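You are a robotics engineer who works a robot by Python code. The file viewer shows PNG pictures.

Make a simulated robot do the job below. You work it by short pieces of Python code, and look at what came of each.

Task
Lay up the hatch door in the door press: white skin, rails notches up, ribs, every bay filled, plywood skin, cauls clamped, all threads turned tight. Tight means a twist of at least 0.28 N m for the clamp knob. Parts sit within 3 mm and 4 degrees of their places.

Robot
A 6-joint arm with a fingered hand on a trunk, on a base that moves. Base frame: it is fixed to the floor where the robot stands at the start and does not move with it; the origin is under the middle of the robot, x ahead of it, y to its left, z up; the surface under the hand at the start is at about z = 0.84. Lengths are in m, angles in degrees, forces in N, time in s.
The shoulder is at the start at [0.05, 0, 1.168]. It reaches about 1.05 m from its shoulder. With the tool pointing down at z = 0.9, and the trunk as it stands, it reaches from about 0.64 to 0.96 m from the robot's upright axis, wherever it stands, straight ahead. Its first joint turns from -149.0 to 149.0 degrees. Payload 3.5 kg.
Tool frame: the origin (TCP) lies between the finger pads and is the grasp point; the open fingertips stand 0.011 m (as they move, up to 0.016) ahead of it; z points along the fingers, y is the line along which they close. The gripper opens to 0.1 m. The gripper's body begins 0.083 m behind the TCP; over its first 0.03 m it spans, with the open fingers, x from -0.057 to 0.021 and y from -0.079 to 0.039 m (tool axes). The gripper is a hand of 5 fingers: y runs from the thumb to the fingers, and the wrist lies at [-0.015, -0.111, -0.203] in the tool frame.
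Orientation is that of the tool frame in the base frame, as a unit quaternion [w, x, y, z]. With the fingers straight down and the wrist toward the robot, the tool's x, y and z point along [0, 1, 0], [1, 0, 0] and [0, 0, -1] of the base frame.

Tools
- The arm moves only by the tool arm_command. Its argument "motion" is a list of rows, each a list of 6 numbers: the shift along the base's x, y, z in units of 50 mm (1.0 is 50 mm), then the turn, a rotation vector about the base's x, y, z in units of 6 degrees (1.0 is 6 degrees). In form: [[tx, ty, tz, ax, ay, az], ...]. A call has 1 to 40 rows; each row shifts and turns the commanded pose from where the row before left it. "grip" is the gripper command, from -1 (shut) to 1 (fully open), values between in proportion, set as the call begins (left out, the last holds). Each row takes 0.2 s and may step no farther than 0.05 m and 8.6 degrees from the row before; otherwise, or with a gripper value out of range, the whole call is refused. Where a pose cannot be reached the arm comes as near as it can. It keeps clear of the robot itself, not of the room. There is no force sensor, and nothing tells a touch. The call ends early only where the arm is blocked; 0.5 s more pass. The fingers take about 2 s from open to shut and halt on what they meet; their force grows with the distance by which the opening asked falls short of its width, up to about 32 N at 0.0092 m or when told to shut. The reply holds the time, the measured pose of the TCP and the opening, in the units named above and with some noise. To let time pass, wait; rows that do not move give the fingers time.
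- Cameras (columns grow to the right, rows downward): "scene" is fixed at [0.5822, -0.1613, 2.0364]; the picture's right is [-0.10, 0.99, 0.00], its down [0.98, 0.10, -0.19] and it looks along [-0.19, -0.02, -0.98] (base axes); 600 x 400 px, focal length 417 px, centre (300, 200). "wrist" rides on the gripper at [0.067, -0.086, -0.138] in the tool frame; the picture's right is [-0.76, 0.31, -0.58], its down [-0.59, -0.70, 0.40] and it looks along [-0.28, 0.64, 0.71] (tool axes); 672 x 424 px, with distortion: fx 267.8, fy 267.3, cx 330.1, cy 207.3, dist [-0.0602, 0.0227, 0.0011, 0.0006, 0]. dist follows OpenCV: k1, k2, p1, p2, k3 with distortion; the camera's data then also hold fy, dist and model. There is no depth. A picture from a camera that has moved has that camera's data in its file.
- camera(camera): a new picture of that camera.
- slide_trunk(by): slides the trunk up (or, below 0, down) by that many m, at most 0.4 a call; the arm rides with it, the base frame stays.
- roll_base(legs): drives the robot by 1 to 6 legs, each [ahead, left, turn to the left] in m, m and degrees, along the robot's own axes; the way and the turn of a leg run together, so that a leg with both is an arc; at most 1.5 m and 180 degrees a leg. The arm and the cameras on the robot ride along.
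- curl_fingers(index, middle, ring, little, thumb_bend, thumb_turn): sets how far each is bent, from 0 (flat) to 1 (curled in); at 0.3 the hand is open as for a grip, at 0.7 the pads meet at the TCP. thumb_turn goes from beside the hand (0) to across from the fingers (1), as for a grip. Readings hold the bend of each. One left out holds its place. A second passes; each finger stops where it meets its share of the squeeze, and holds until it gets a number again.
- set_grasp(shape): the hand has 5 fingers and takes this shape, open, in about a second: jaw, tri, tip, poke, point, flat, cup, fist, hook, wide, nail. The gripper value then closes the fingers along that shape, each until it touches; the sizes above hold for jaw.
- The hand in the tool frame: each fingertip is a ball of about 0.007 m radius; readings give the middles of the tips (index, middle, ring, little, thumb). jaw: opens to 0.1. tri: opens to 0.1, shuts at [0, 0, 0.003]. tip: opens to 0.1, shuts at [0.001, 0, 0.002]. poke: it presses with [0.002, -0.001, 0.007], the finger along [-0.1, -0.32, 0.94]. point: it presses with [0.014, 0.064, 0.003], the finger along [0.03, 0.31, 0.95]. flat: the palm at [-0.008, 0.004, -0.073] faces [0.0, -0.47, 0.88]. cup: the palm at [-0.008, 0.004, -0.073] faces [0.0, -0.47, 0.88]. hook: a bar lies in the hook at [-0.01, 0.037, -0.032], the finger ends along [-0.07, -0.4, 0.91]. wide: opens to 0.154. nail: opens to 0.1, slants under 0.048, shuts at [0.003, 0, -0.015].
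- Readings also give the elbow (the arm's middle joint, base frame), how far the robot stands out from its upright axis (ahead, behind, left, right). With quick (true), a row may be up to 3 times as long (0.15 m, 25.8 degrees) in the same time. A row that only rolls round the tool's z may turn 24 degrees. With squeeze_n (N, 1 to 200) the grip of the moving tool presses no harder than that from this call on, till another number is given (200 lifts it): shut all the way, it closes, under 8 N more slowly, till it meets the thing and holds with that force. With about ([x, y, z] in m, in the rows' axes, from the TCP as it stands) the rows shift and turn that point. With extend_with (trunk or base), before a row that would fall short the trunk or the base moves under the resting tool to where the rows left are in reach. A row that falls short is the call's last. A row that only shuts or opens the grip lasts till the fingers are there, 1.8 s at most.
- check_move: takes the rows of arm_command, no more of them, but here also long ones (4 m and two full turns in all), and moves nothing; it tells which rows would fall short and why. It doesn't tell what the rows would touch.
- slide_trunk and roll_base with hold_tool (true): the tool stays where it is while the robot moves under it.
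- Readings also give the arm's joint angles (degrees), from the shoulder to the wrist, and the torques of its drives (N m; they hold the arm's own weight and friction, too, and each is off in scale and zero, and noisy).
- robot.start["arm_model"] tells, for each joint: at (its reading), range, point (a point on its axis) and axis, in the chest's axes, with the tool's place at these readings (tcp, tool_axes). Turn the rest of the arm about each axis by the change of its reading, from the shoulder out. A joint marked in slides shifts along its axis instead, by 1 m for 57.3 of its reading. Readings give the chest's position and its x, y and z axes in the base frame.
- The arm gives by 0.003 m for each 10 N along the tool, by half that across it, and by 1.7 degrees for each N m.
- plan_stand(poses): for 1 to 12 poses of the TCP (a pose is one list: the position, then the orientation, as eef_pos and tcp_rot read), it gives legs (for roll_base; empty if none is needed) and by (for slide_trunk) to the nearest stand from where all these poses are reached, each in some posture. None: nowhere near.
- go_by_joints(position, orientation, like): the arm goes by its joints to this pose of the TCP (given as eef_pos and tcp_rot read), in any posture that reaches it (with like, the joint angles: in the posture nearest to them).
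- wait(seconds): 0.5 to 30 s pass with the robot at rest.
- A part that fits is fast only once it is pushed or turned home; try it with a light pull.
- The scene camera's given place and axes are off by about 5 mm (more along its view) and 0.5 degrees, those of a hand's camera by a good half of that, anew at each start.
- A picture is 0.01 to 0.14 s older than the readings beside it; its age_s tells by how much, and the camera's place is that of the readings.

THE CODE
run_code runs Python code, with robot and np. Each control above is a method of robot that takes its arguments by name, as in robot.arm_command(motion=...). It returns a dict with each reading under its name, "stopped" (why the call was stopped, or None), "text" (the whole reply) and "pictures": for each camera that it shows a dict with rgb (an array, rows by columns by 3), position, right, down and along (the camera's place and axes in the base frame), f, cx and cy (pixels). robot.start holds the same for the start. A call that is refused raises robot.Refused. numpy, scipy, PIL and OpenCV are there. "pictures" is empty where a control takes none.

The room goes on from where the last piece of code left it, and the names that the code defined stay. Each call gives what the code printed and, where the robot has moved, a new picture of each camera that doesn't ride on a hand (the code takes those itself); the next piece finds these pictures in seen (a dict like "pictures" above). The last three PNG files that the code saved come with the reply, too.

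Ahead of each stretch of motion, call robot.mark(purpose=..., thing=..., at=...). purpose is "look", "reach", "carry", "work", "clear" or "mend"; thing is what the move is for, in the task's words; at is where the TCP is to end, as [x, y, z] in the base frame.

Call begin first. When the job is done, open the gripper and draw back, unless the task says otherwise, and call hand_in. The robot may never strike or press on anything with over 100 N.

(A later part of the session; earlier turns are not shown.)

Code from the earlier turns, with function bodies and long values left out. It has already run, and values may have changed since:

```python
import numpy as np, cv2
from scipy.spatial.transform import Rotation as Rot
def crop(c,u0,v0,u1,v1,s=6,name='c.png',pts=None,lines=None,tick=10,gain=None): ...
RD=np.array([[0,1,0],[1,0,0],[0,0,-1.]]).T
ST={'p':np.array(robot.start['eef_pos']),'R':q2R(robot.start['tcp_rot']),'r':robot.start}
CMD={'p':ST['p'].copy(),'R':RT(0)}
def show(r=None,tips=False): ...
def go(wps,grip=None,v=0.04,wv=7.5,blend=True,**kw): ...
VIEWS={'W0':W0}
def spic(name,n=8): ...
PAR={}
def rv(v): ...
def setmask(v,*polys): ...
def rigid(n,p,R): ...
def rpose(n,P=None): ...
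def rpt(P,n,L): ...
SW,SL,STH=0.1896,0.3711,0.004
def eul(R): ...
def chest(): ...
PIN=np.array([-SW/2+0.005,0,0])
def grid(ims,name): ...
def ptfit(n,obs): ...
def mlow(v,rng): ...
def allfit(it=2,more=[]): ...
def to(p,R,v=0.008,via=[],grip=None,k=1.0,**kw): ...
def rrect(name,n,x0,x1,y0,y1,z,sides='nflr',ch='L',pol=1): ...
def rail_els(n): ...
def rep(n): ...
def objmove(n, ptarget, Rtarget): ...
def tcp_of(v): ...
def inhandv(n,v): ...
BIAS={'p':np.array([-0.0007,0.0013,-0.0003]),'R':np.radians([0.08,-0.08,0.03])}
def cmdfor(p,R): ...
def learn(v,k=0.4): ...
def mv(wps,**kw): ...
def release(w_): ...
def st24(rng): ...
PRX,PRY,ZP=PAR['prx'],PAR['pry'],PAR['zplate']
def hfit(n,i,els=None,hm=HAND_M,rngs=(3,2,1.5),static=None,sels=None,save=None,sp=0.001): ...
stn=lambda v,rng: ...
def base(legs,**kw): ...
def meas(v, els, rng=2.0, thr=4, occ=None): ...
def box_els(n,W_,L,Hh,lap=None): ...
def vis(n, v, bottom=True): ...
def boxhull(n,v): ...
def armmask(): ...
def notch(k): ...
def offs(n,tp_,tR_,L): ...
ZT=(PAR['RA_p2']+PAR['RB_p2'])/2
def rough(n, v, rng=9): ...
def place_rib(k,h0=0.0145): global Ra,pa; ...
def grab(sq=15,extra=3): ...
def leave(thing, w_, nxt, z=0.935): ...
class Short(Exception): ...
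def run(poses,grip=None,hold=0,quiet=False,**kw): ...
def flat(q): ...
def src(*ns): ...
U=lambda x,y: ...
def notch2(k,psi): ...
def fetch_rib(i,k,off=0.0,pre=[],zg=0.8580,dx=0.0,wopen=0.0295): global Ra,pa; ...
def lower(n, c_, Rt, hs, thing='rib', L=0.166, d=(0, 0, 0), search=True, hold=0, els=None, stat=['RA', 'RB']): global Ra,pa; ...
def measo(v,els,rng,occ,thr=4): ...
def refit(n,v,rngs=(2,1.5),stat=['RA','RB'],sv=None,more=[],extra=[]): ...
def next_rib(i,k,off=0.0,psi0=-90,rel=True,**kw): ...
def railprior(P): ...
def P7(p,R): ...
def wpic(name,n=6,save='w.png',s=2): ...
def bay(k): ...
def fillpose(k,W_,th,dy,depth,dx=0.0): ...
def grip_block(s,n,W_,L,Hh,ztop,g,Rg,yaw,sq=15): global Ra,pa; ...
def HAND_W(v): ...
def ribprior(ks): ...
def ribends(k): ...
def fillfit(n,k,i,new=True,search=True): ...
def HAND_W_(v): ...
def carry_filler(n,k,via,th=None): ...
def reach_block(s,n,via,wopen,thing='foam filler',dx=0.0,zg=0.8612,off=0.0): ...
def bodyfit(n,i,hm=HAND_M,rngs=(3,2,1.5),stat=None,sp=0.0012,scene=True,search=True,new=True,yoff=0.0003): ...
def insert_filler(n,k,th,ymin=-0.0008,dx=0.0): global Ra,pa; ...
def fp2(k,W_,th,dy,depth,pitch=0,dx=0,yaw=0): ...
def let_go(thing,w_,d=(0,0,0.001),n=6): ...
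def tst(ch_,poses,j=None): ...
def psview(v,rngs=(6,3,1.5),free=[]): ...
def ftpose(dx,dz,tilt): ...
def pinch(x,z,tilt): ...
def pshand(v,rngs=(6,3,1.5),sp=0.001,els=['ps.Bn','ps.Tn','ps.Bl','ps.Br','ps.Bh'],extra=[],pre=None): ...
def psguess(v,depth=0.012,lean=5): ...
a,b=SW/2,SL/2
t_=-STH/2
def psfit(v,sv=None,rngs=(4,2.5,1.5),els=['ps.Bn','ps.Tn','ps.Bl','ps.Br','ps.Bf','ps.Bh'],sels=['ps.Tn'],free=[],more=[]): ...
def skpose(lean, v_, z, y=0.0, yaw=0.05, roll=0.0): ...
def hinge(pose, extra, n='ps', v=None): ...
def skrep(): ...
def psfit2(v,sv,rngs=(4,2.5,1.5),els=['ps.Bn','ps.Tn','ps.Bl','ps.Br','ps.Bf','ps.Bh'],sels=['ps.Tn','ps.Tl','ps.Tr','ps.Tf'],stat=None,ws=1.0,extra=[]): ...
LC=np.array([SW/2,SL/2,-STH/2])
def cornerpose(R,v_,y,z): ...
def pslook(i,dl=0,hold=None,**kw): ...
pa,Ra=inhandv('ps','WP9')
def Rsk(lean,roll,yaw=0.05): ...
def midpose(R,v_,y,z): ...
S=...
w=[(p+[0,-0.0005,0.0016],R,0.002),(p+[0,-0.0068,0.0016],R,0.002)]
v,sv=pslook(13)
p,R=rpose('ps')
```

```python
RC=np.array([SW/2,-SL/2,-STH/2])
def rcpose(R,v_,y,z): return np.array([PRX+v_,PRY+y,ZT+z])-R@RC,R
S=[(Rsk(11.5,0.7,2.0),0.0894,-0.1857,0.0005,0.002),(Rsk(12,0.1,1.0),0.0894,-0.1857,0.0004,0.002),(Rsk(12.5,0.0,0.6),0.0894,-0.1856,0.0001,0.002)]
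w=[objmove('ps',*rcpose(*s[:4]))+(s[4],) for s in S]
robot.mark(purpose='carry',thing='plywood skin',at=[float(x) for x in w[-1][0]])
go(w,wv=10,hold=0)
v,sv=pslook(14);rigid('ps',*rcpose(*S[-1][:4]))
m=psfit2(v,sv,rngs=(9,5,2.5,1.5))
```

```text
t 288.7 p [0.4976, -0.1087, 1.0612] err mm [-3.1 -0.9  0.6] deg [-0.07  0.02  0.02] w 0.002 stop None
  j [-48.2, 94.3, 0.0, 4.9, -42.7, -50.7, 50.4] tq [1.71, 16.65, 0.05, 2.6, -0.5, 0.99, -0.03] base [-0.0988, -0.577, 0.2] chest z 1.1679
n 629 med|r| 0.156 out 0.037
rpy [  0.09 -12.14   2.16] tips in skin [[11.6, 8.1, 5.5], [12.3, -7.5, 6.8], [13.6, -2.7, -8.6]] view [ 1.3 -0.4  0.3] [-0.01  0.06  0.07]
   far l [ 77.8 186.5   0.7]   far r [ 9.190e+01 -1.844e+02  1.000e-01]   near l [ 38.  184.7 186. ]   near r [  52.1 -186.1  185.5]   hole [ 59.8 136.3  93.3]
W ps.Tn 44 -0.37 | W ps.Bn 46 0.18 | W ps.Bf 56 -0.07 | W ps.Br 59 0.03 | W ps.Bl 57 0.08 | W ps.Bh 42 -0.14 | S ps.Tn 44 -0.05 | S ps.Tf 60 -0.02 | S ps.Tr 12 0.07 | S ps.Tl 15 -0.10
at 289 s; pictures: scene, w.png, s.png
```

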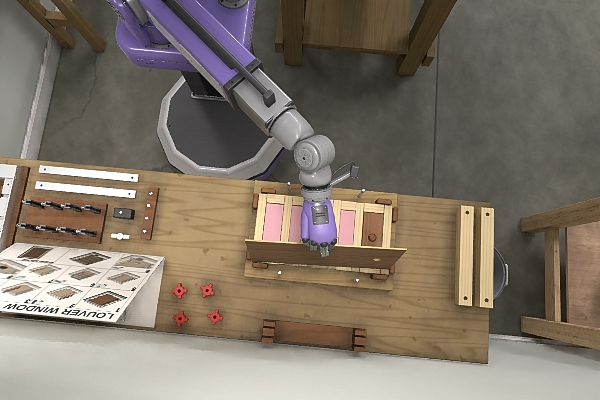

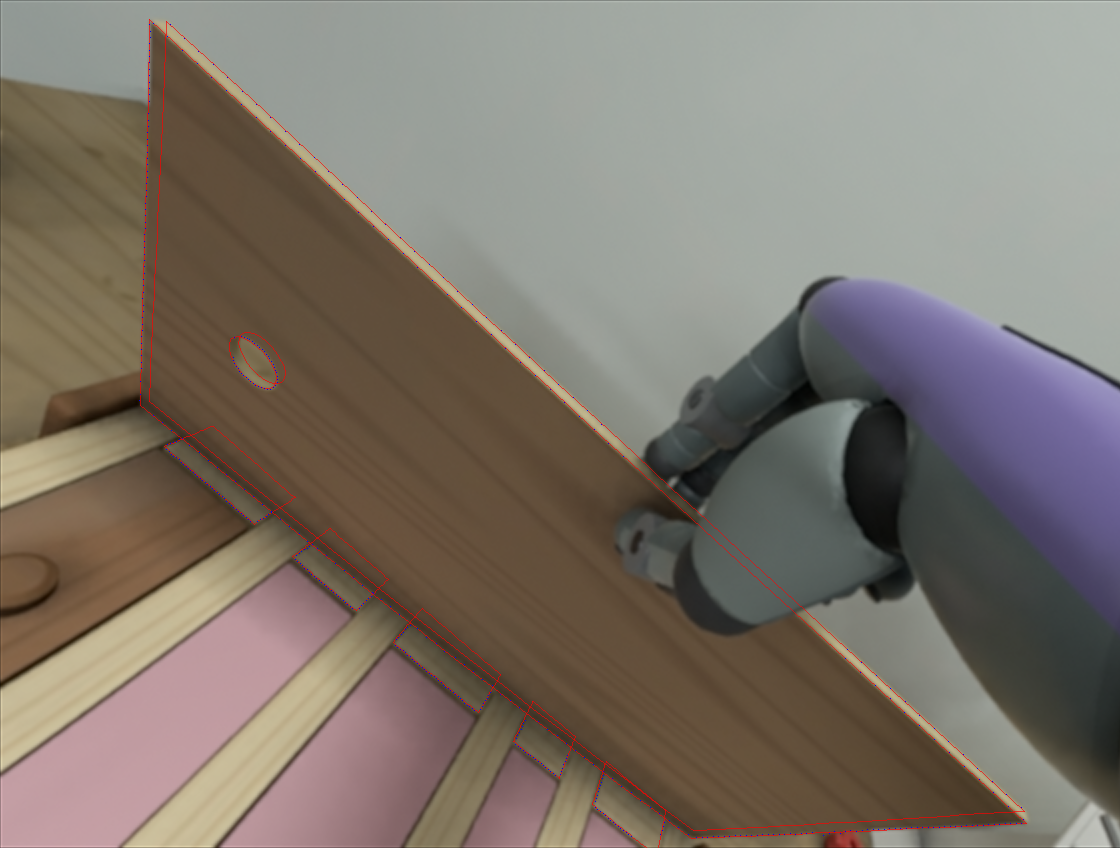

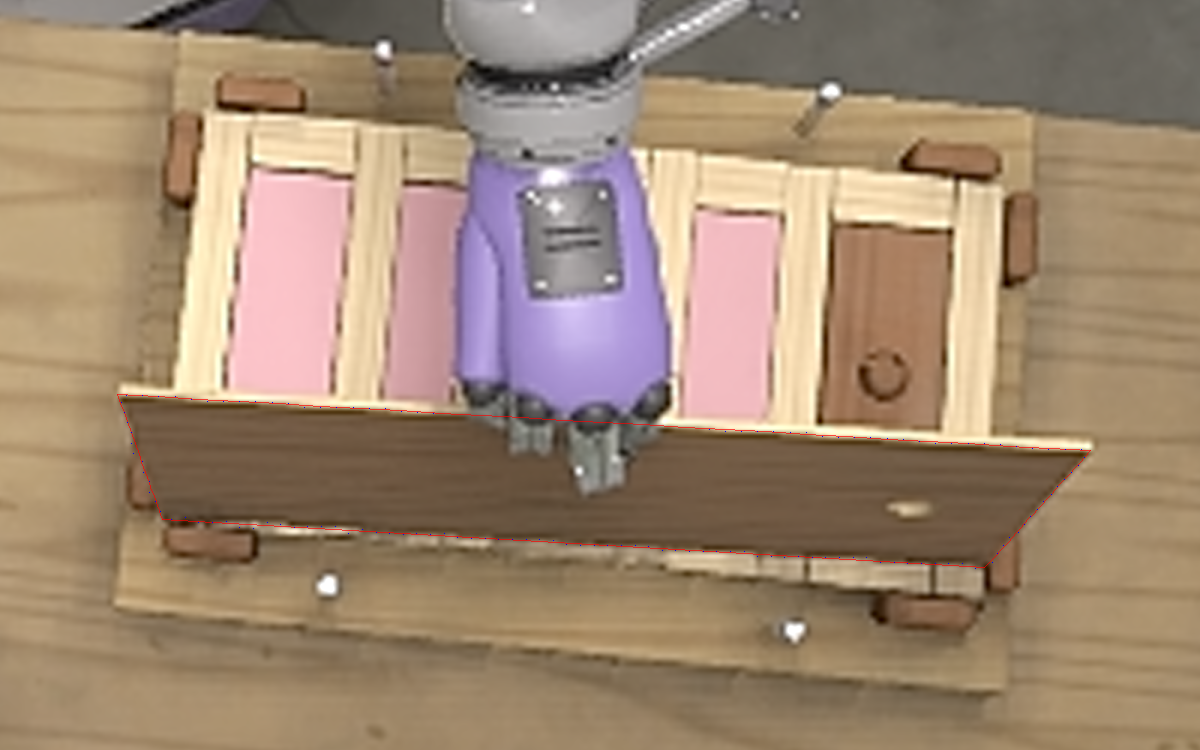

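```python
for v_ in('WP9','WP10','WP11','WP12','WP13','WP14'):
    t,R=tcp_of(v_);print(v_,np.round((t-VIEWS[v_]['cp'])*1e3,1),np.round(np.degrees(Rot.from_matrix(R@VIEWS[v_]['cR'].T).as_rotvec()),2),eul(R@RD.T))
BIAS['p']=np.array([-0.0016,0.0003,-0.0010]);BIAS['R']=np.radians([-0.2,-0.1,0.1])
def setfold(v):
    global pa,Ra,PIN,PINL,L0
    pa,Ra=inhandv('ps',v);T=np.array(VIEWS[v]['rd']['fingertips']);PIN=(T[:2].mean(0)+T[4])/2;PINL=Ra.T@(PIN-pa);print('pinch in skin',np.round((PINL+[SW/2,0,0])*1e3,1))
def fpose(lean,v_,yaw,dl,y=0.0003,z=0.0):
    p,R=midpose(Rsk(lean,0,yaw),v_,y,z);pin=p+R@PINL;Rt=rv(R[:,1]*np.radians(dl))@R@Ra.T
    return pin-Rt@PIN,Rt
setfold('WP14')
S=[(20,0.0855,1.9,2,0.0007),(32,0.088,1.2,6,0.0005),(42,0.0912,0.4,10,0.0003),(52,0.0934,0.05,14,0.0002)]
w=[fpose(*s)+(0.012,) for s in S]
for x in w: print(np.round(x[0],4),eul(x[1]@RD.T))
tst(chest(),[x[:2] for x in w]+[fpose(66,0.0942,0.05,20),fpose(78,0.0945,0.05,27),fpose(85,0.0945,0.05,36)])
def densefold(S,s0,n=3):
    o=[]
    for s in S:
        for k in range(1,n+1): o.append(tuple(np.array(s0)+(np.array(s)-np.array(s0))*k/n))
        s0=s
    return o
D=densefold(S,(12.14,0.0849,2.16,0,0.001),n=2)
robot.mark(purpose='carry',thing='plywood skin',at=[float(x) for x in w[-1][0]])
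run([cmdfor(*fpose(*s)) for s in D],hold=0)
v,sv=pslook(15);rigid('ps',*midpose(Rsk(52,0,0.05),0.0934,0,0))
setmask(sv,*armmask())
m=psfit2(v,sv,rngs=(6,4,2.5,1.5),stat=[])
```

```text
WP9 [-1.8  0.8 -0.3] [-0.21 -0.07  0.06] [ -1.42 -20.43  14.04]
WP10 [-0.9  0.2 -1.1] [-0.3   0.04  0.34] [ -1.49 -20.3   13.51]
WP11 [-1.6  0.8 -1.4] [-0.35 -0.29  0.26] [-1.000e-02 -2.102e+01  1.148e+01]
WP12 [-1.4  1.2 -0.7] [-0.05 -0.22  0.09] [  0.05 -20.91  13.27]
WP13 [-1.4  0.1  0. ] [-0.03 -0.19  0.07] [  0.08 -20.89  13.25]
WP14 [-2.5 -0.8  0.2] [-0.12  0.07  0.16] [ -1.74 -21.48  12.06]
pinch in skin [12.8 -1.2 -1.2]
[ 0.4753 -0.1093  1.0537] [ -2.96 -27.24  12.28]
[ 0.4442 -0.1094  1.0375] [ -4.71 -35.1   12.49]
[ 0.4225 -0.1085  1.0189] [ -6.27 -40.97  12.65]
[ 0.4034 -0.1079  0.9963] [ -8.12 -46.82  13.58]
[ 0.475 -0.109  1.054] [-50.9  91.7   0.    3.5 -52.7 -48.4  59. ] True
[ 0.444 -0.109  1.038] [-55.2  86.9   0.    1.9 -68.8 -48.   73.8] True
[ 0.422 -0.108  1.019] [-58.5  82.2   0.    1.4 -81.1 -50.3  85.6] True
[ 0.403 -0.108  0.996] [-61.3  76.9   0.    1.2 -92.3 -53.8  96.5] True
[ 0.382 -0.108  0.959] [ -64.2   69.     0.     1.6 -105.2  -60.5  109.1] True
[ 0.37  -0.108  0.924] [ -65.6   63.2    0.     2.6 -112.1  -66.   116.4] True
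[ 0.367 -0.108  0.903] [ -65.9   61.8    0.     2.9 -110.6  -65.7  117.2] True
t 290.8 p [0.4019, -0.1082, 0.9975] err mm [-3.1 -0.   0.2] deg [-0.06 -0.21  0.2 ] w 0.0021 stop None
  j [-61.5, 76.9, 0.0, 1.1, -92.6, -54.1, 96.7] tq [3.09, 16.07, 0.11, -3.97, -1.02, -0.38, -0.03] base [-0.0988, -0.577, 0.2] chest z 1.1679
n 490 med|r| 0.172 out 0.004
rpy [ -0.11 -52.34  -0.26] tips in skin [[12.3, 6.8, 5.9], [14.0, -5.7, 5.2], [11.5, -0.7, -7.6]] view [-0.1  1.7 -0.2] [-0.02 -0.06  0.07]
   far l [ 93.9 185.8   1. ]   far r [  91.6 -185.3    1.5]   near l [-56.2 186.8 116.9]   near r [ -58.5 -184.3  117.3]   hole [ 18.6 136.9  59. ]
W ps.Tn 46 -0.33 | W ps.Bn 49 0.27 | W ps.Bf 56 -0.06 | W ps.Br 59 0.01 | W ps.Bl 60 0.08 | W ps.Bh 42 -0.04 | S ps.Tn 44 -0.06 | S ps.Tf 58 0.12 | S ps.Tr 39 -0.04 | S ps.Tl 37 0.10
at 291 s; pictures: scene, w.png, s.png
```

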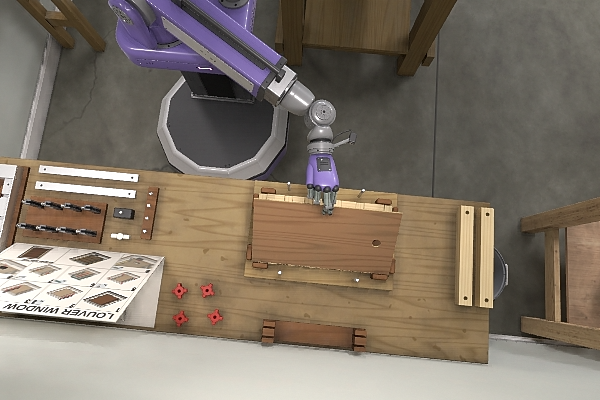

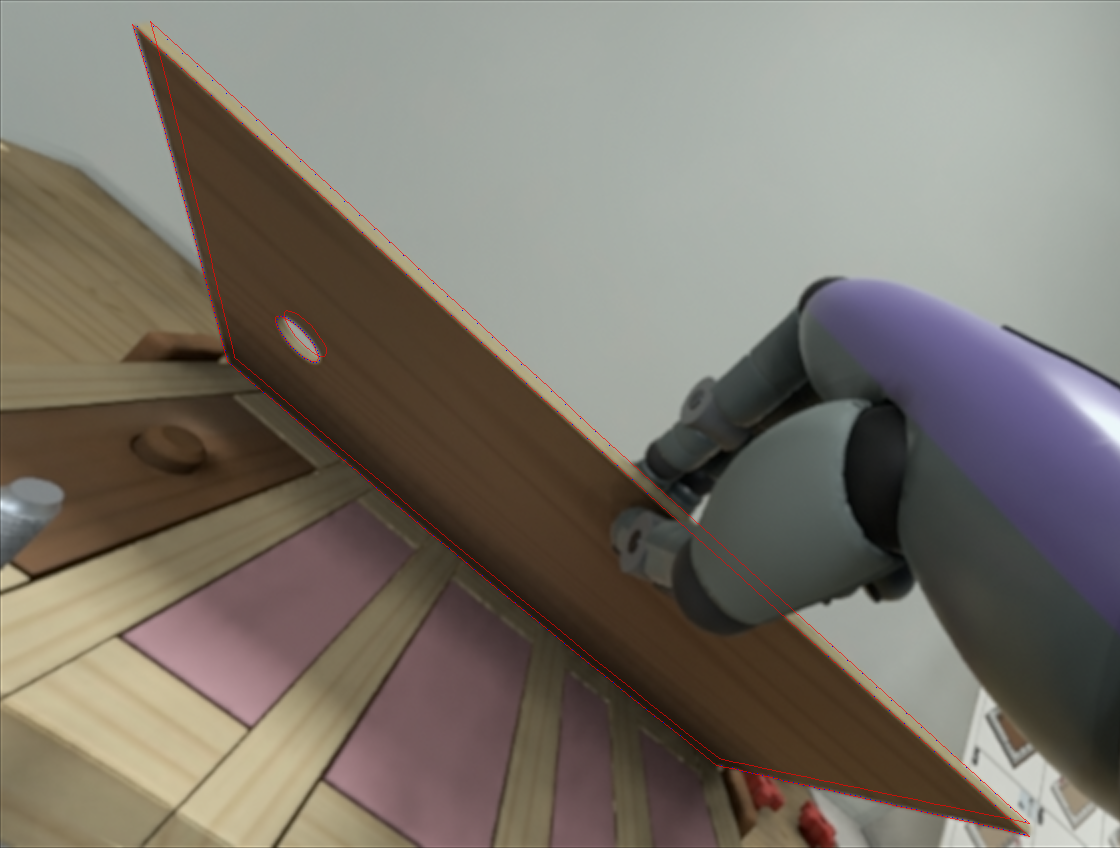

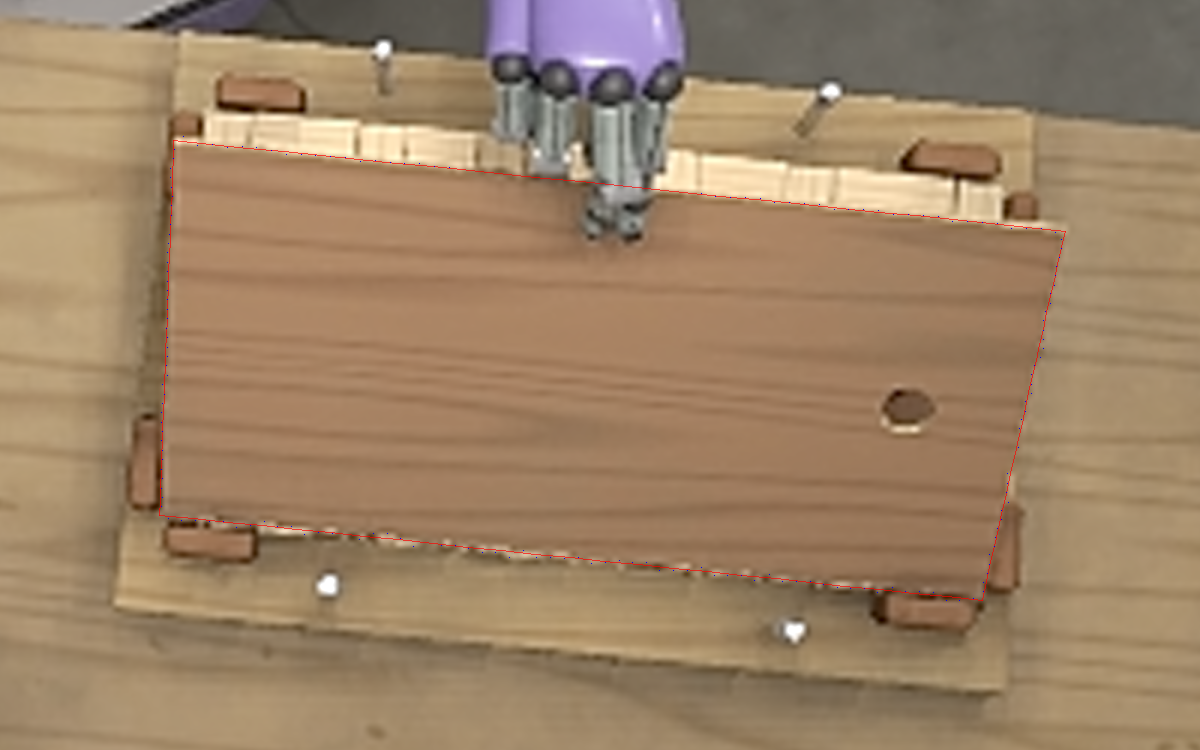

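```python
t,R=tcp_of('WP15');print(np.round((t-CMD['p'])*1e3,1),np.round(np.degrees(Rot.from_matrix(R@CMD['R'].T).as_rotvec()),2))
BIAS['p']=0.7*(t-CMD['p'])+0.3*BIAS['p'];setfold('WP15')
S=[(60,0.0936,0,3.5,0.0002,0.0005),(70,0.0942,0.05,8,0.0001,0.0003),(80,0.0945,0.05,14,0.0,0.0)]
D=densefold(S,(52.3,0.0928,-0.26,0,0.00025,0.001),n=2)
robot.mark(purpose='carry',thing='plywood skin',at=[float(x) for x in fpose(*S[-1])[0]])
run([cmdfor(*fpose(*s)) for s in D],hold=0)
v,sv=pslook(16);rigid('ps',*midpose(Rsk(80,0,0.05),0.0945,0,0))
setmask(sv,*armmask())
m=psfit2(v,sv,rngs=(6,4,2.5,1.5),stat=[],els=['ps.Bn','ps.Tn','ps.Bl'],sels=['ps.Tn','ps.Tl','ps.Tr','ps.Tf','ps.Th'],extra=[lambda P:(rpt(P,'ps',[LC,RC])[:,2]-ZT)/0.0004])
```

```text
[-2.6  0.6  0.1] [-0.11 -0.41  0.12]
pinch in skin [12.3 -0.1 -1. ]
t 292.9 p [0.3684, -0.1101, 0.9177] err mm [-3.  -0.7 -1.1] deg [-0.17 -0.08  0.22] w 0.0003 stop None
  j [-65.7, 62.1, 0.0, 2.8, -113.5, -66.8, 118.0] tq [2.8, 14.61, 0.11, -9.58, -1.12, -1.03, 0.11] base [-0.0988, -0.577, 0.2] chest z 1.1679
n 305 med|r| 0.222 out 0.036
rpy [ -0.35 -80.88   0.32] tips in skin [[18.0, 3.4, 4.9], [18.6, -10.6, 4.2], [15.0, -5.9, -11.3]] view [ 4.6 -4.2 -2.1] [ 0.06  0.02 -0.09]
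   far l [ 94.5 185.2  -0.3]   far r [ 9.430e+01 -1.859e+02  1.000e-01]   near l [-92.7 185.3  29.8]   near r [ -92.9 -185.8   30.1]   hole [  0.8 135.9  14.8]
W ps.Tn 6 0.44 | W ps.Bn 49 0.04 | W ps.Bl 50 0.21 | S ps.Tn 40 -0.04 | S ps.Tf 60 0.05 | S ps.Tr 44 -0.06 | S ps.Tl 39 -0.06 | S ps.Th 17 -0.12
at 293 s; pictures: scene, w.png, s.png
```

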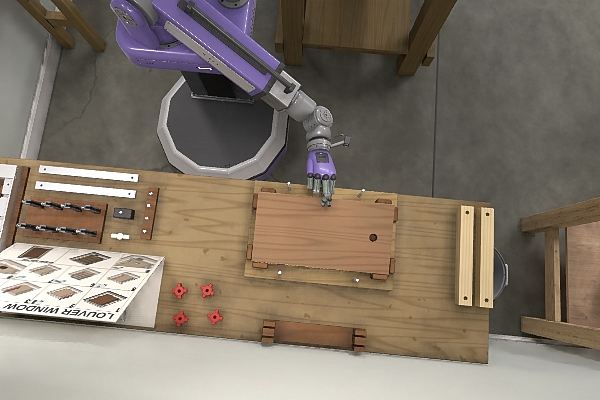

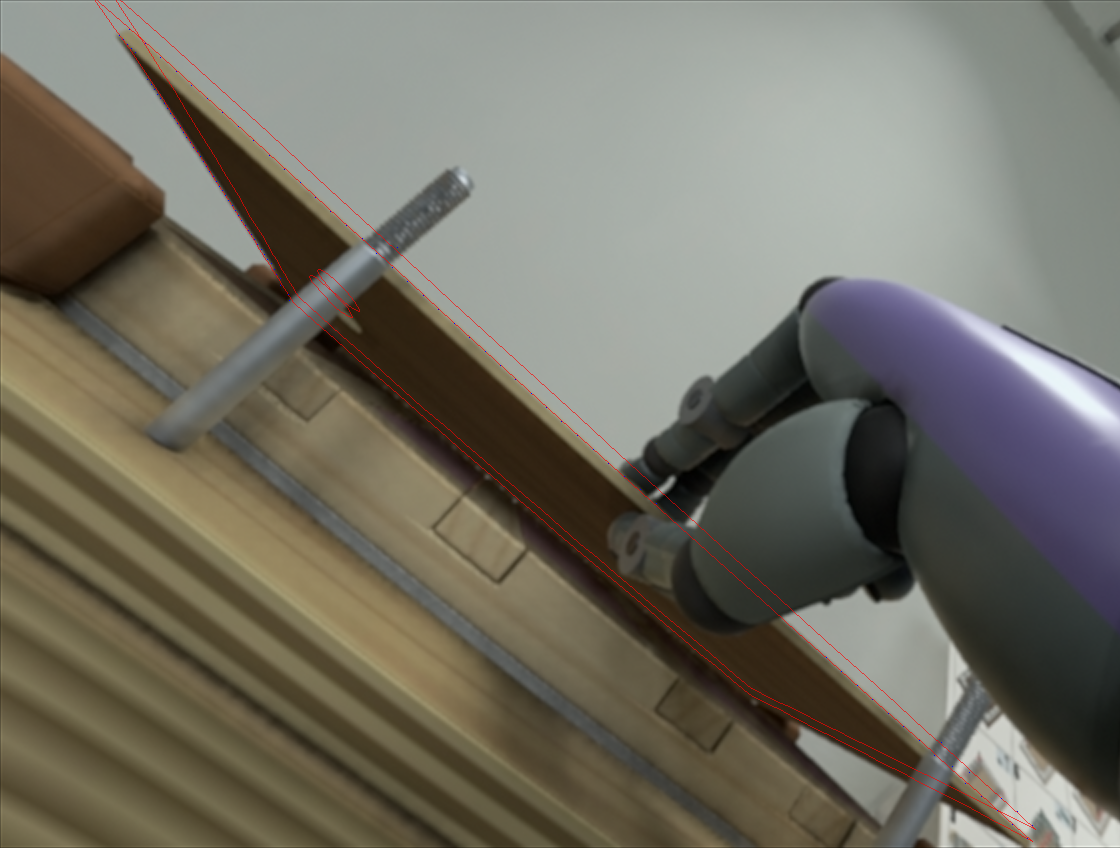

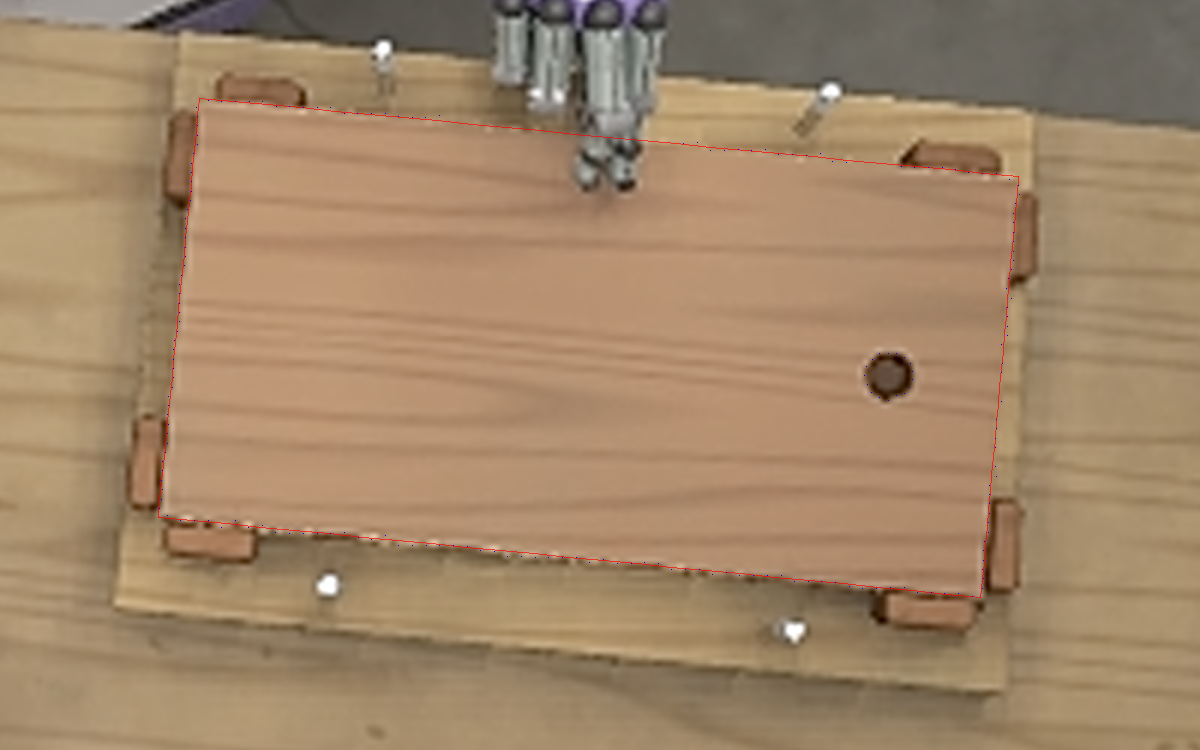

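```python
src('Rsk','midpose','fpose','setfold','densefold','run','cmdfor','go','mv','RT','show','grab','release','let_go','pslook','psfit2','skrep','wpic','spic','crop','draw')
print(pa,Ra,PIN,PINL,BIAS)
show(True)
```

```text
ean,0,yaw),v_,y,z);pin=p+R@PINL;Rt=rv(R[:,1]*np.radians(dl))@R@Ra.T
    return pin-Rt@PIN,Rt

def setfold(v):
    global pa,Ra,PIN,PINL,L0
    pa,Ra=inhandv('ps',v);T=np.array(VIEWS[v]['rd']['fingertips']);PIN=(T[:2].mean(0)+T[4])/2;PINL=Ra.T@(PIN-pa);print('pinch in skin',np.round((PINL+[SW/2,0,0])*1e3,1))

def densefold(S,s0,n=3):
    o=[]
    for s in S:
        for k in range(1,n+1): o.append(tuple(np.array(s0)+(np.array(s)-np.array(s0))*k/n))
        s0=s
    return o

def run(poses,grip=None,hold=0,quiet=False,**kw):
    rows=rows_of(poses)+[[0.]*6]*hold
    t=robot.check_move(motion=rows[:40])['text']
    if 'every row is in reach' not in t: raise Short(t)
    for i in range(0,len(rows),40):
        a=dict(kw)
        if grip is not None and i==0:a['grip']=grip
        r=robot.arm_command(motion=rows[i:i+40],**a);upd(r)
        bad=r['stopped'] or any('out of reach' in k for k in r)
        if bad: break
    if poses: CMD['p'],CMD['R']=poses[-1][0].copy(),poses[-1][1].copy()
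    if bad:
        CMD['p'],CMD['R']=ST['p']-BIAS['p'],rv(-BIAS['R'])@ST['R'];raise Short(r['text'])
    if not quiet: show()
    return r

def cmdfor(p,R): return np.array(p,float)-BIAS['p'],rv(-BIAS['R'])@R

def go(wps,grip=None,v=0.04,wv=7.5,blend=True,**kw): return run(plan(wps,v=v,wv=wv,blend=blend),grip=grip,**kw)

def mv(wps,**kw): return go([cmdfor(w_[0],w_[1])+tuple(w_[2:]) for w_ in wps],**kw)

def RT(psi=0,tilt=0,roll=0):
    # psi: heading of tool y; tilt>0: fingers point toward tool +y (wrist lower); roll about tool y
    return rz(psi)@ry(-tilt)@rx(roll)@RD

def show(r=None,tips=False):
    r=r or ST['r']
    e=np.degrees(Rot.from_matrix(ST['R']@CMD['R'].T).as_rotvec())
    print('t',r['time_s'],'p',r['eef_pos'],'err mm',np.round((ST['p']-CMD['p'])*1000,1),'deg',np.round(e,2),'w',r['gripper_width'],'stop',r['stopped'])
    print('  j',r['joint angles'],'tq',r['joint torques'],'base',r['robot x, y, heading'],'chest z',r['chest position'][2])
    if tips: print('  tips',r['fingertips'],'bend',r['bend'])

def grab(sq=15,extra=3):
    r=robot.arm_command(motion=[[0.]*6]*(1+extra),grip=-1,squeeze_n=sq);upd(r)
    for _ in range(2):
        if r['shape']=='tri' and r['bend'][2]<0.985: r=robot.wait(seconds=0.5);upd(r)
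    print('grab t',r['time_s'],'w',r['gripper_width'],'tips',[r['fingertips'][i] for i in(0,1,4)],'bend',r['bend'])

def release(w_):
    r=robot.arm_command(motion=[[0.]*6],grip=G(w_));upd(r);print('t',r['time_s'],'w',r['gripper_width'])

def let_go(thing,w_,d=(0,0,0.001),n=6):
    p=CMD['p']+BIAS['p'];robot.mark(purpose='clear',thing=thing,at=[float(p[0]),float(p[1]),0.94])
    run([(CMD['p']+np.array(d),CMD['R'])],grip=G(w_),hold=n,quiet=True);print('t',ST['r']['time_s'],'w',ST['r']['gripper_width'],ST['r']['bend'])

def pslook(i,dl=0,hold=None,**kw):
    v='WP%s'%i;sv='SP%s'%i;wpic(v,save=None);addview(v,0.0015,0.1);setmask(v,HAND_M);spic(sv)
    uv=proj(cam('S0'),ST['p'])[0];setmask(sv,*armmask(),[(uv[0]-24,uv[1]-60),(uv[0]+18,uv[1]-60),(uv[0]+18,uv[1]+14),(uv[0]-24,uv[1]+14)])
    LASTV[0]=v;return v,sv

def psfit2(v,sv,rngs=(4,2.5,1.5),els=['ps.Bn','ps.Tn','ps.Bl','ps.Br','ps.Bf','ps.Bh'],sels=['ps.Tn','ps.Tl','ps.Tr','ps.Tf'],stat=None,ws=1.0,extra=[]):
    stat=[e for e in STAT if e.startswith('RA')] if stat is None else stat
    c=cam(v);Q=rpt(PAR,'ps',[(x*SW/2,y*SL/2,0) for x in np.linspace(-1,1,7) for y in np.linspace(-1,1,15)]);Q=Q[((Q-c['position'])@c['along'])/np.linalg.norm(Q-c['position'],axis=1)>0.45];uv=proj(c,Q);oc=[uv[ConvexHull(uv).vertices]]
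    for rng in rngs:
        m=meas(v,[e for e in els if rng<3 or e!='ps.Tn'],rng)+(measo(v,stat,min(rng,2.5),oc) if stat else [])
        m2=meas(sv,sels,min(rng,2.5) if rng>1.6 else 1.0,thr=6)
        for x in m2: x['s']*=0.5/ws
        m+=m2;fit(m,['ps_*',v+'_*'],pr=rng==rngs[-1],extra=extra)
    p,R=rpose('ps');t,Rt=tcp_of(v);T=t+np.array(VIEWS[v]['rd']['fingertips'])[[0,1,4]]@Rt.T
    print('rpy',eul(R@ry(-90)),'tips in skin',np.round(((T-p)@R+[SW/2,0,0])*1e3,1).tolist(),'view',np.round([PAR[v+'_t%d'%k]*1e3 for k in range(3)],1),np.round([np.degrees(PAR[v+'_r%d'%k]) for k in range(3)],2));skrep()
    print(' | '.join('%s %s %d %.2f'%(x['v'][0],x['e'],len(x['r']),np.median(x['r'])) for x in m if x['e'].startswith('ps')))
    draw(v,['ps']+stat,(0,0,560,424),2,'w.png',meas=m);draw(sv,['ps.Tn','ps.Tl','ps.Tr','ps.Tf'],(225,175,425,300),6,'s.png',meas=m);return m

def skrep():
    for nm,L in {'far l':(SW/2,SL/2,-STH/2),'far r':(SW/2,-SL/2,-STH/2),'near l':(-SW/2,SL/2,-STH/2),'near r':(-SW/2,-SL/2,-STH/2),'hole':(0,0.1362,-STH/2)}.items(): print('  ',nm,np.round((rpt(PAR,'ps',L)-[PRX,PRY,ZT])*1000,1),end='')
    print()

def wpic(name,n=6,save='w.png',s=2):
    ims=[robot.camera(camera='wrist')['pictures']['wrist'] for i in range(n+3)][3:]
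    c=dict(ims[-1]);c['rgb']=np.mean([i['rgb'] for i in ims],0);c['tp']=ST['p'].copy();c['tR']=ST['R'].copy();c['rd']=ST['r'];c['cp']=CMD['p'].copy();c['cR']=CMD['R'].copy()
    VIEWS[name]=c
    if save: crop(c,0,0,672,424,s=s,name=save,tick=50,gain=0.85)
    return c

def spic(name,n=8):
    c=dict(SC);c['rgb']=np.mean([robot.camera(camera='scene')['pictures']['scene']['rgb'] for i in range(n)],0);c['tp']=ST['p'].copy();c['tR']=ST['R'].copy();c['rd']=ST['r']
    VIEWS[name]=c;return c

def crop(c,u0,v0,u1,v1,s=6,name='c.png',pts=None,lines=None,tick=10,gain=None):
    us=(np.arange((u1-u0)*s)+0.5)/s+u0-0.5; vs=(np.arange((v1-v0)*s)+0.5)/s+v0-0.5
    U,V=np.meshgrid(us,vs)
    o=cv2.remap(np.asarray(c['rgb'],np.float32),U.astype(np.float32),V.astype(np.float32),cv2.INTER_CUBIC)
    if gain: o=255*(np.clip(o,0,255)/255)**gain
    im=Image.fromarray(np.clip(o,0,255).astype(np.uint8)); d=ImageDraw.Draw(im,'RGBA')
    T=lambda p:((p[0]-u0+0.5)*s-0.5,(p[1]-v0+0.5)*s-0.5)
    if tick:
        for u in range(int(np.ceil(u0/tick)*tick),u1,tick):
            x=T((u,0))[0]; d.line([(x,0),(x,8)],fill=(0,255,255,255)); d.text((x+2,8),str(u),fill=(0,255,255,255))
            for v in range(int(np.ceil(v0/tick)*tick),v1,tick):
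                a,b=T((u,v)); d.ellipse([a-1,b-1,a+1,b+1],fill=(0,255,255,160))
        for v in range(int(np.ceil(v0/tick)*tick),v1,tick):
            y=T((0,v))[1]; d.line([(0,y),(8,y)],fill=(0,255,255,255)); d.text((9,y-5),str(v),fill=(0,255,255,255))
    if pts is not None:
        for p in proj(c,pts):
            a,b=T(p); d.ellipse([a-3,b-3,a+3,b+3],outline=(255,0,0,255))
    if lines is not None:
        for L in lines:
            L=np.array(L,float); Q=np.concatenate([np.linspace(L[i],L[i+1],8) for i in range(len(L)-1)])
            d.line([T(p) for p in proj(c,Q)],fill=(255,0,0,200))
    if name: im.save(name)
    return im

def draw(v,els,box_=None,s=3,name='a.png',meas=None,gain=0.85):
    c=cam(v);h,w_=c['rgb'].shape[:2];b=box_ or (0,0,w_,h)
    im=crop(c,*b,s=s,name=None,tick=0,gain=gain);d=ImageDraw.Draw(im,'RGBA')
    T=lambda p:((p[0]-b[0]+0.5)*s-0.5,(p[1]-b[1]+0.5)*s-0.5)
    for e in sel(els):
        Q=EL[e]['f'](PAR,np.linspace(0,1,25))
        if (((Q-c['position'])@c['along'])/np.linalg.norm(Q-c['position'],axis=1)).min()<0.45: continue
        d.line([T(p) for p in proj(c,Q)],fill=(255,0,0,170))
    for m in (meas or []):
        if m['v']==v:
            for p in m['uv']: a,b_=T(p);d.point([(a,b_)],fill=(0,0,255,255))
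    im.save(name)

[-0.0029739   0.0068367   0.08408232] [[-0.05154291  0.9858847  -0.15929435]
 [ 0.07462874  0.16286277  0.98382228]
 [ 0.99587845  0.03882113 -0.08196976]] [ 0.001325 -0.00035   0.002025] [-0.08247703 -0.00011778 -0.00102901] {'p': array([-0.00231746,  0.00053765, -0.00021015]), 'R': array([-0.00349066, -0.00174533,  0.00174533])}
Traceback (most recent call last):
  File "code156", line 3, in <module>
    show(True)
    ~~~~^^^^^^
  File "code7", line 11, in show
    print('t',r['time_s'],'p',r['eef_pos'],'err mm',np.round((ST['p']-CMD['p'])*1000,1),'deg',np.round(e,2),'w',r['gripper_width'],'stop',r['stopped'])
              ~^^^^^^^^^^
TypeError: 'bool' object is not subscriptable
at 293 s; pictures: none, as the robot has not moved
```

```python
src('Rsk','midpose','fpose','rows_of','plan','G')
show(tips=True)
wpic('tmpw');spic('tmps');crop(VIEWS['tmps'],200,120,440,330,s=5,name='s.png',tick=20)
print(SW,SL,STH,ZT,ZP,PRX,PRY)
```

```text
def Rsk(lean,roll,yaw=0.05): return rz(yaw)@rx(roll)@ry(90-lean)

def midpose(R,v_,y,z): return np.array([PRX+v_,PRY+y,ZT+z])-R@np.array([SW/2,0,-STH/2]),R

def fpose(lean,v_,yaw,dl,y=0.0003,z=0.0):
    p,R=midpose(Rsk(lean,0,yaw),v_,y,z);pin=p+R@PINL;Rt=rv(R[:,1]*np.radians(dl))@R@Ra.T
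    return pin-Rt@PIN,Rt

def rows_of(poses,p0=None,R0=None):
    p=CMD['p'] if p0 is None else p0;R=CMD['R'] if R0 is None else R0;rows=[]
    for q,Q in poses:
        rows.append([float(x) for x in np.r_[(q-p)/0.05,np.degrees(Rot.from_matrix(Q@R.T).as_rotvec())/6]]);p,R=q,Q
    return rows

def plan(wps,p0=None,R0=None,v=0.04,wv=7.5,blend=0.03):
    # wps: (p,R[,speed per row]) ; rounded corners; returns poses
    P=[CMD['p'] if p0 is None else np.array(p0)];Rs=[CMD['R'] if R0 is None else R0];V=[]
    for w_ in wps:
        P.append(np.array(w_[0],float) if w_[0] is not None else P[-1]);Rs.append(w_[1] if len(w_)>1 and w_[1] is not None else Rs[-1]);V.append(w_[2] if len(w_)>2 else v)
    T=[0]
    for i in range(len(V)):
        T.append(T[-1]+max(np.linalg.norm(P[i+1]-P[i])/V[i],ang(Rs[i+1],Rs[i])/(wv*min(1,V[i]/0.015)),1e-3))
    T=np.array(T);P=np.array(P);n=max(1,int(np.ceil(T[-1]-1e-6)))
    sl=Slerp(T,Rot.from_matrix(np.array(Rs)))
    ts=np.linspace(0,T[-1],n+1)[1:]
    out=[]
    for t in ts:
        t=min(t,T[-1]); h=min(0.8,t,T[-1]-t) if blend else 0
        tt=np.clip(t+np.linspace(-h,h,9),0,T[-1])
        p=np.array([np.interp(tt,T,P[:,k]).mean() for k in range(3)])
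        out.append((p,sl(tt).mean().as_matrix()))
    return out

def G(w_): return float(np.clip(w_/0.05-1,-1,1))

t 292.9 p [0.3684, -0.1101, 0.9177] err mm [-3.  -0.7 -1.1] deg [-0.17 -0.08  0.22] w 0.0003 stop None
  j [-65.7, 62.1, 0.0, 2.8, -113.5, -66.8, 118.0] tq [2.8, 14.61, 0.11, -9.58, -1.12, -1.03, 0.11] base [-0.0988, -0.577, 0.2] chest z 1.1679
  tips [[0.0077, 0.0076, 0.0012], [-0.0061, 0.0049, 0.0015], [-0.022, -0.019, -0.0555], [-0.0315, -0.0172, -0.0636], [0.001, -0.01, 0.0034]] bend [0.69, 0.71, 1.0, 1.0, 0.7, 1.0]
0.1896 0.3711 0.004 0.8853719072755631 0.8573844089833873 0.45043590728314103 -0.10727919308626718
at 293 s; pictures: w.png, s.png
```

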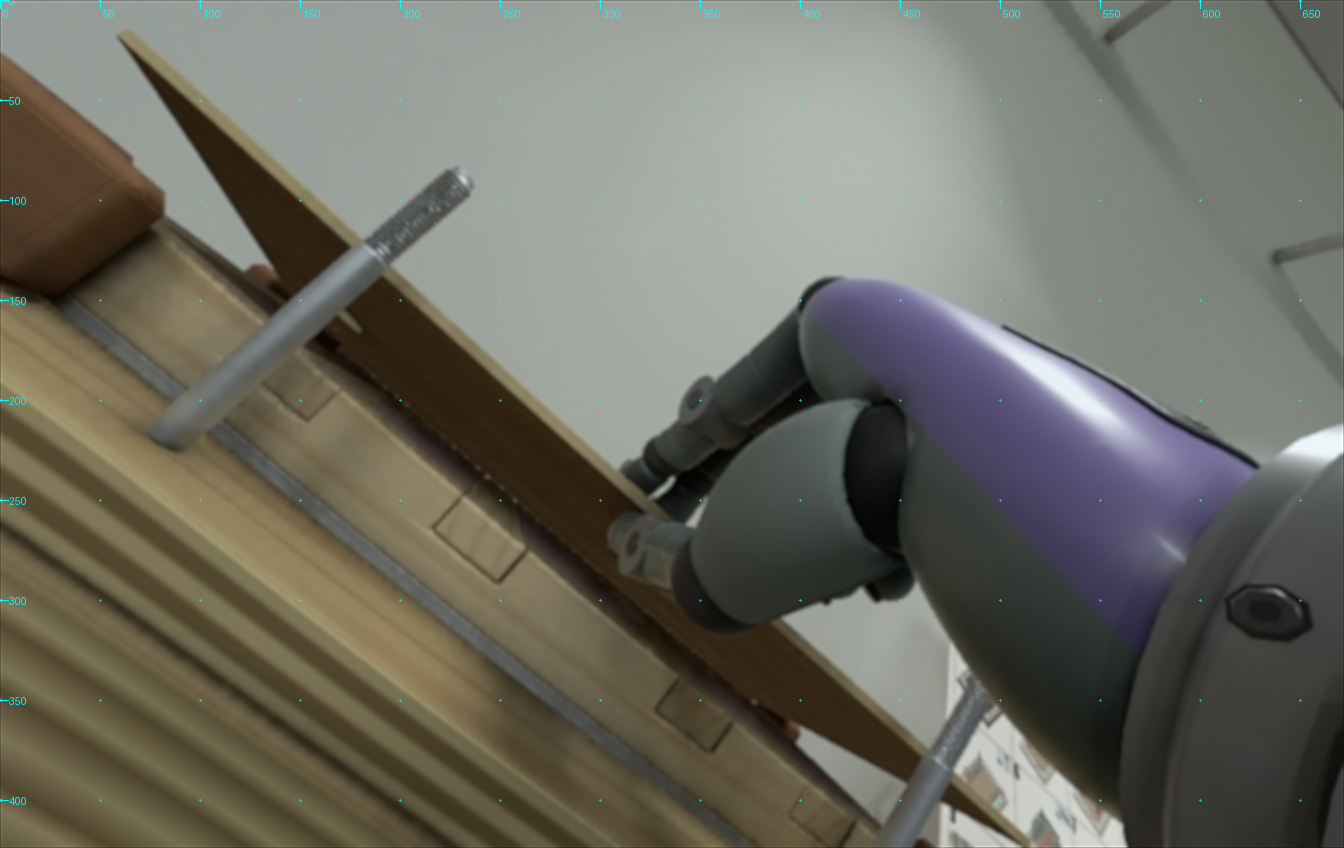

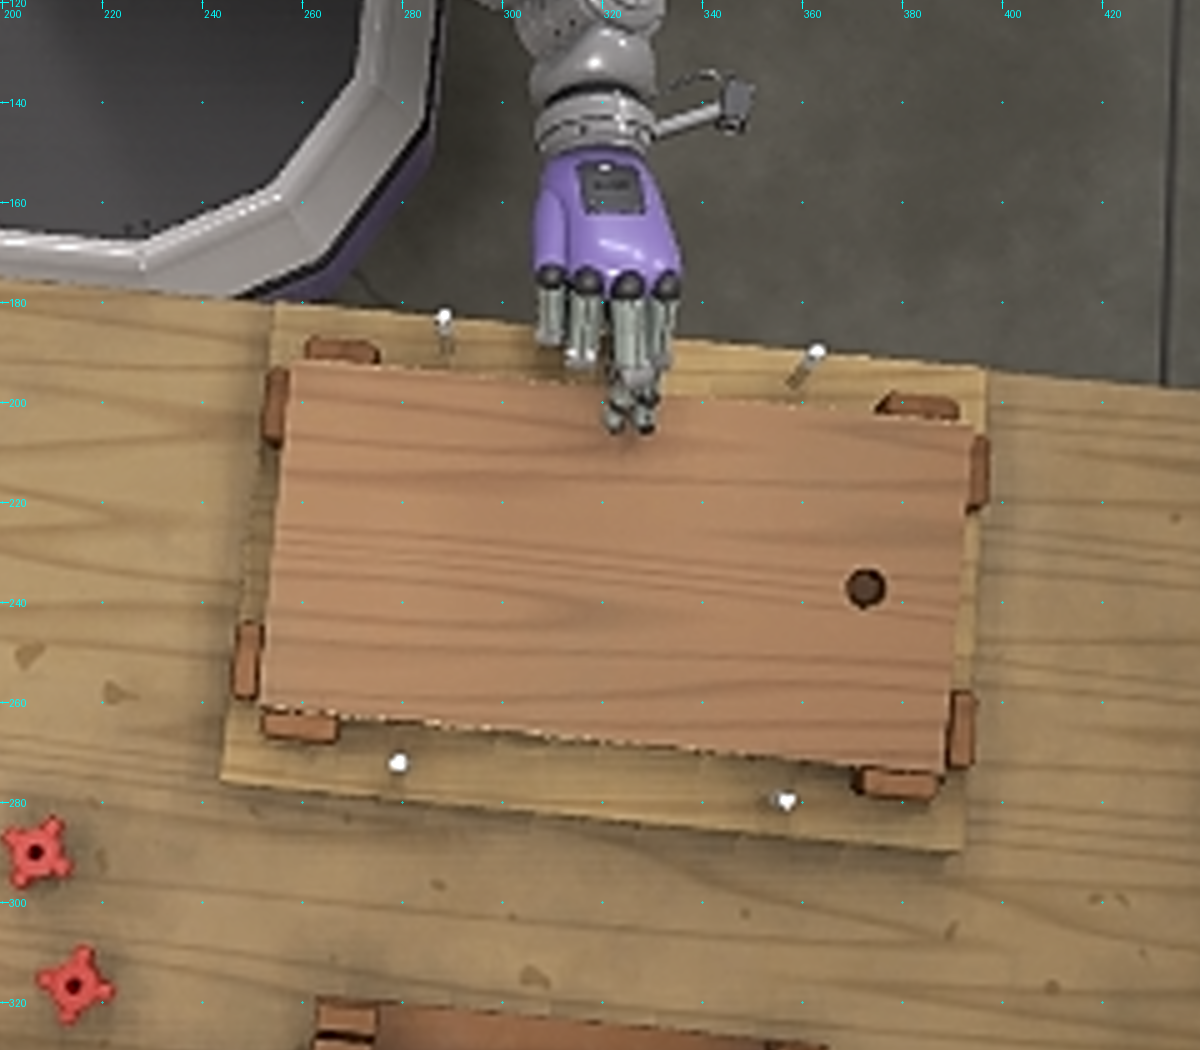

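```python
def tipsw(p=None,R=None):
    p=ST['p'] if p is None else p;R=ST['R'] if R is None else R
    return (p+np.array(ST['r']['fingertips'])[[0,1,4]]@R.T-[PRX,PRY,ZT])*1e3
print(np.round(tipsw(),1))
for s in [(80,0.0945,0.05,14,0,0),(83,0.0945,0.05,19,0,0),(84.5,0.0945,0.05,22,0,0),(85,0.0945,0.05,24,0,0),(85.5,0.0945,0.05,24,0,0)]:
    p,R=fpose(*s);print(s,np.round(p,4),np.round(R[:,1],3),np.round(R[:,2],3),np.round(tipsw(p,R),1).tolist())
print([k for k in PAR if 'peg' in k],[ (k,round(PAR[k],4)) for k in PAR if 'peg' in k])
print([k for k in VIEWS])
```

```text
[[-78.3   6.1  37.4]
 [-77.7  -8.   36.6]
 [-83.9  -3.3  21.9]]
(80, 0.0945, 0.05, 14, 0, 0) [ 0.3691 -0.1089  0.9186] [0.468 0.163 0.868] [ 0.876  0.04  -0.48 ] [[-77.6, 7.3, 38.2], [-77.1, -6.8, 37.5], [-83.2, -2.1, 22.7]]
(83, 0.0945, 0.05, 19, 0, 0) [ 0.3677 -0.1089  0.9094] [0.498 0.163 0.852] [ 0.859  0.04  -0.51 ] [[-78.8, 7.3, 29.0], [-78.3, -6.8, 28.2], [-84.9, -2.1, 13.7]]
(84.5, 0.0945, 0.05, 22, 0, 0) [ 0.3672 -0.1089  0.9049] [0.52  0.163 0.838] [ 0.845  0.04  -0.533] [[-79.2, 7.3, 24.3], [-78.7, -6.8, 23.5], [-85.7, -2.1, 9.2]]
(85, 0.0945, 0.05, 24, 0, 0) [ 0.3671 -0.1089  0.9034] [0.542 0.163 0.824] [ 0.831  0.04  -0.555] [[-79.2, 7.3, 22.7], [-78.7, -6.8, 21.9], [-86.1, -2.1, 7.7]]
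(85.5, 0.0945, 0.05, 24, 0, 0) [ 0.3669 -0.1089  0.9018] [0.535 0.163 0.829] [ 0.836  0.04  -0.547] [[-79.4, 7.3, 21.2], [-78.9, -6.8, 20.4], [-86.1, -2.1, 6.2]]
['pegU', 'pegV', 'pegR', 'pegz', 'pegch'] [('pegU', np.float64(0.1359)), ('pegV', np.float64(0.0)), ('pegR', np.float64(0.0103)), ('pegz', np.float64(0.8935)), ('pegch', np.float64(0.0033))]
['W0', 'S0', 'W1', 'S1', 'W2', 'S2', 'W3', 'S3', 'W4', 'W5', 'W6', 'S6', 'W6b', 'W7', 'S7', 'W8', 'S8', 'W9', 'S9', 'W10', 'S10', 'W11', 'S11', 'W12', 'S12', 'W13', 'S13', 'W14', 'S14', 'W15', 'W16', 'S16', 'W17', 'S17', 'W18', 'W19', 'S19', 'W20', 'W21', 'W22', 'S22', 'W23', 'W24', 'S24', 'W25', 'S25', 'W26', 'S26', 'W27', 'S27', 'W28', 'S28', 'Wg2', 'Wh2', 'Sh2', 'Wp2', 'Sp2', 'Wg3', 'Wh3', 'Sh3', 'Wh1', 'Sh1', 'Wp1', 'Sp1', 'Wq1', 'Sq1', 'Wq2', 'Sq2', 'Wq3', 'Sq3', 'Wq4', 'Sq4', 'Wq5', 'Sq5', 'Wg0', 'Wh0', 'Sh0', 'Wl1', 'Sl1', 'Wl2', 'Sl2', 'Wr0', 'Wl3', 'Sl3', 'Wl4', 'Sl4', 'Wl5', 'Sl5', 'Wr3', 'Wg4', 'Wh4', 'Sh4', 'Wl6', 'Sl6', 'Wl7', 'Sl7', 'Wl8', 'Sl8', 'Wl9', 'Sl9', 'Wl10', 'Sl10', 'Wl11', 'Sl11', 'Wr4', 'Sr4', 'Wg5', 'Wh5', 'Sh5', 'Wl12', 'Sl12', 'Wl13', 'Sl13', 'Wl14', 'Sl14', 'Wr5', 'Wa3', 'Sa3', 'WgF3', 'WhF3', 'ShF3', 'WiF3', 'SiF3', 'WrF3', 'WgF4', 'WhF4', 'ShF4', 'WiF4', 'SiF4', 'WrF4', 'WgLK', 'WhLK', 'ShLK', 'WjLK', 'SjLK', 'WiLK', 'SiLK', 'WrLK', 'SrLK', 'WgF2', 'WhF2', 'ShF2', 'WiF2', 'SiF2', 'WrF2', 'WgF1', 'WhF1', 'ShF1', 'WiF1', 'SiF1', 'WrF1', 'SrF1', 'SP0', 'WP0', 'WP1', 'WP2', 'WP3', 'WP4', 'SP4', 'WP5', 'SP5', 'WP6', 'WP7', 'SP7', 'WP8', 'SP8', 'WP9', 'SP9', 'WP10', 'SP10', 'WP11', 'SP11', 'WP12', 'SP12', 'WP13', 'SP13', 'WP14', 'SP14', 'WP15', 'SP15', 'WP16', 'SP16', 'tmpw', 'tmps']
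at 293 s; pictures: none, as the robot has not moved
```

```python
s0=(80,0.0945,0.05,14,0,0)
S=densefold([(83,0.0945,0.05,19,0,0),(84.5,0.0945,0.05,23,0,0)],s0,n=2)
robot.mark(purpose='carry',thing='plywood skin',at=[float(x) for x in fpose(*S[-1])[0]])
run([cmdfor(*fpose(*s)) for s in S])
print(np.round(tipsw(),1))
v,sv=pslook(17)
crop(VIEWS[v],0,0,560,424,s=2,name='w.png',tick=50,gain=0.75);crop(VIEWS[sv],230,170,410,300,s=6,name='s.png',tick=20)
```

```text
t 294.0 p [0.3684, -0.1089, 0.9037] err mm [-1.1  0.5 -1.4] deg [ 0.05 -0.23  0.12] w 0.0003 stop None
  j [-65.7, 62.4, 0.0, 2.6, -109.7, -64.2, 116.9] tq [3.25, 12.8, 0.03, -8.82, 0.03, -0.74, 0.0] base [-0.0988, -0.5769, 0.2] chest z 1.1679
[[-77.9   7.2  23.1]
 [-76.4  -6.8  21.7]
 [-84.6  -2.1   8.1]]
at 294 s; pictures: scene, w.png, s.png
```

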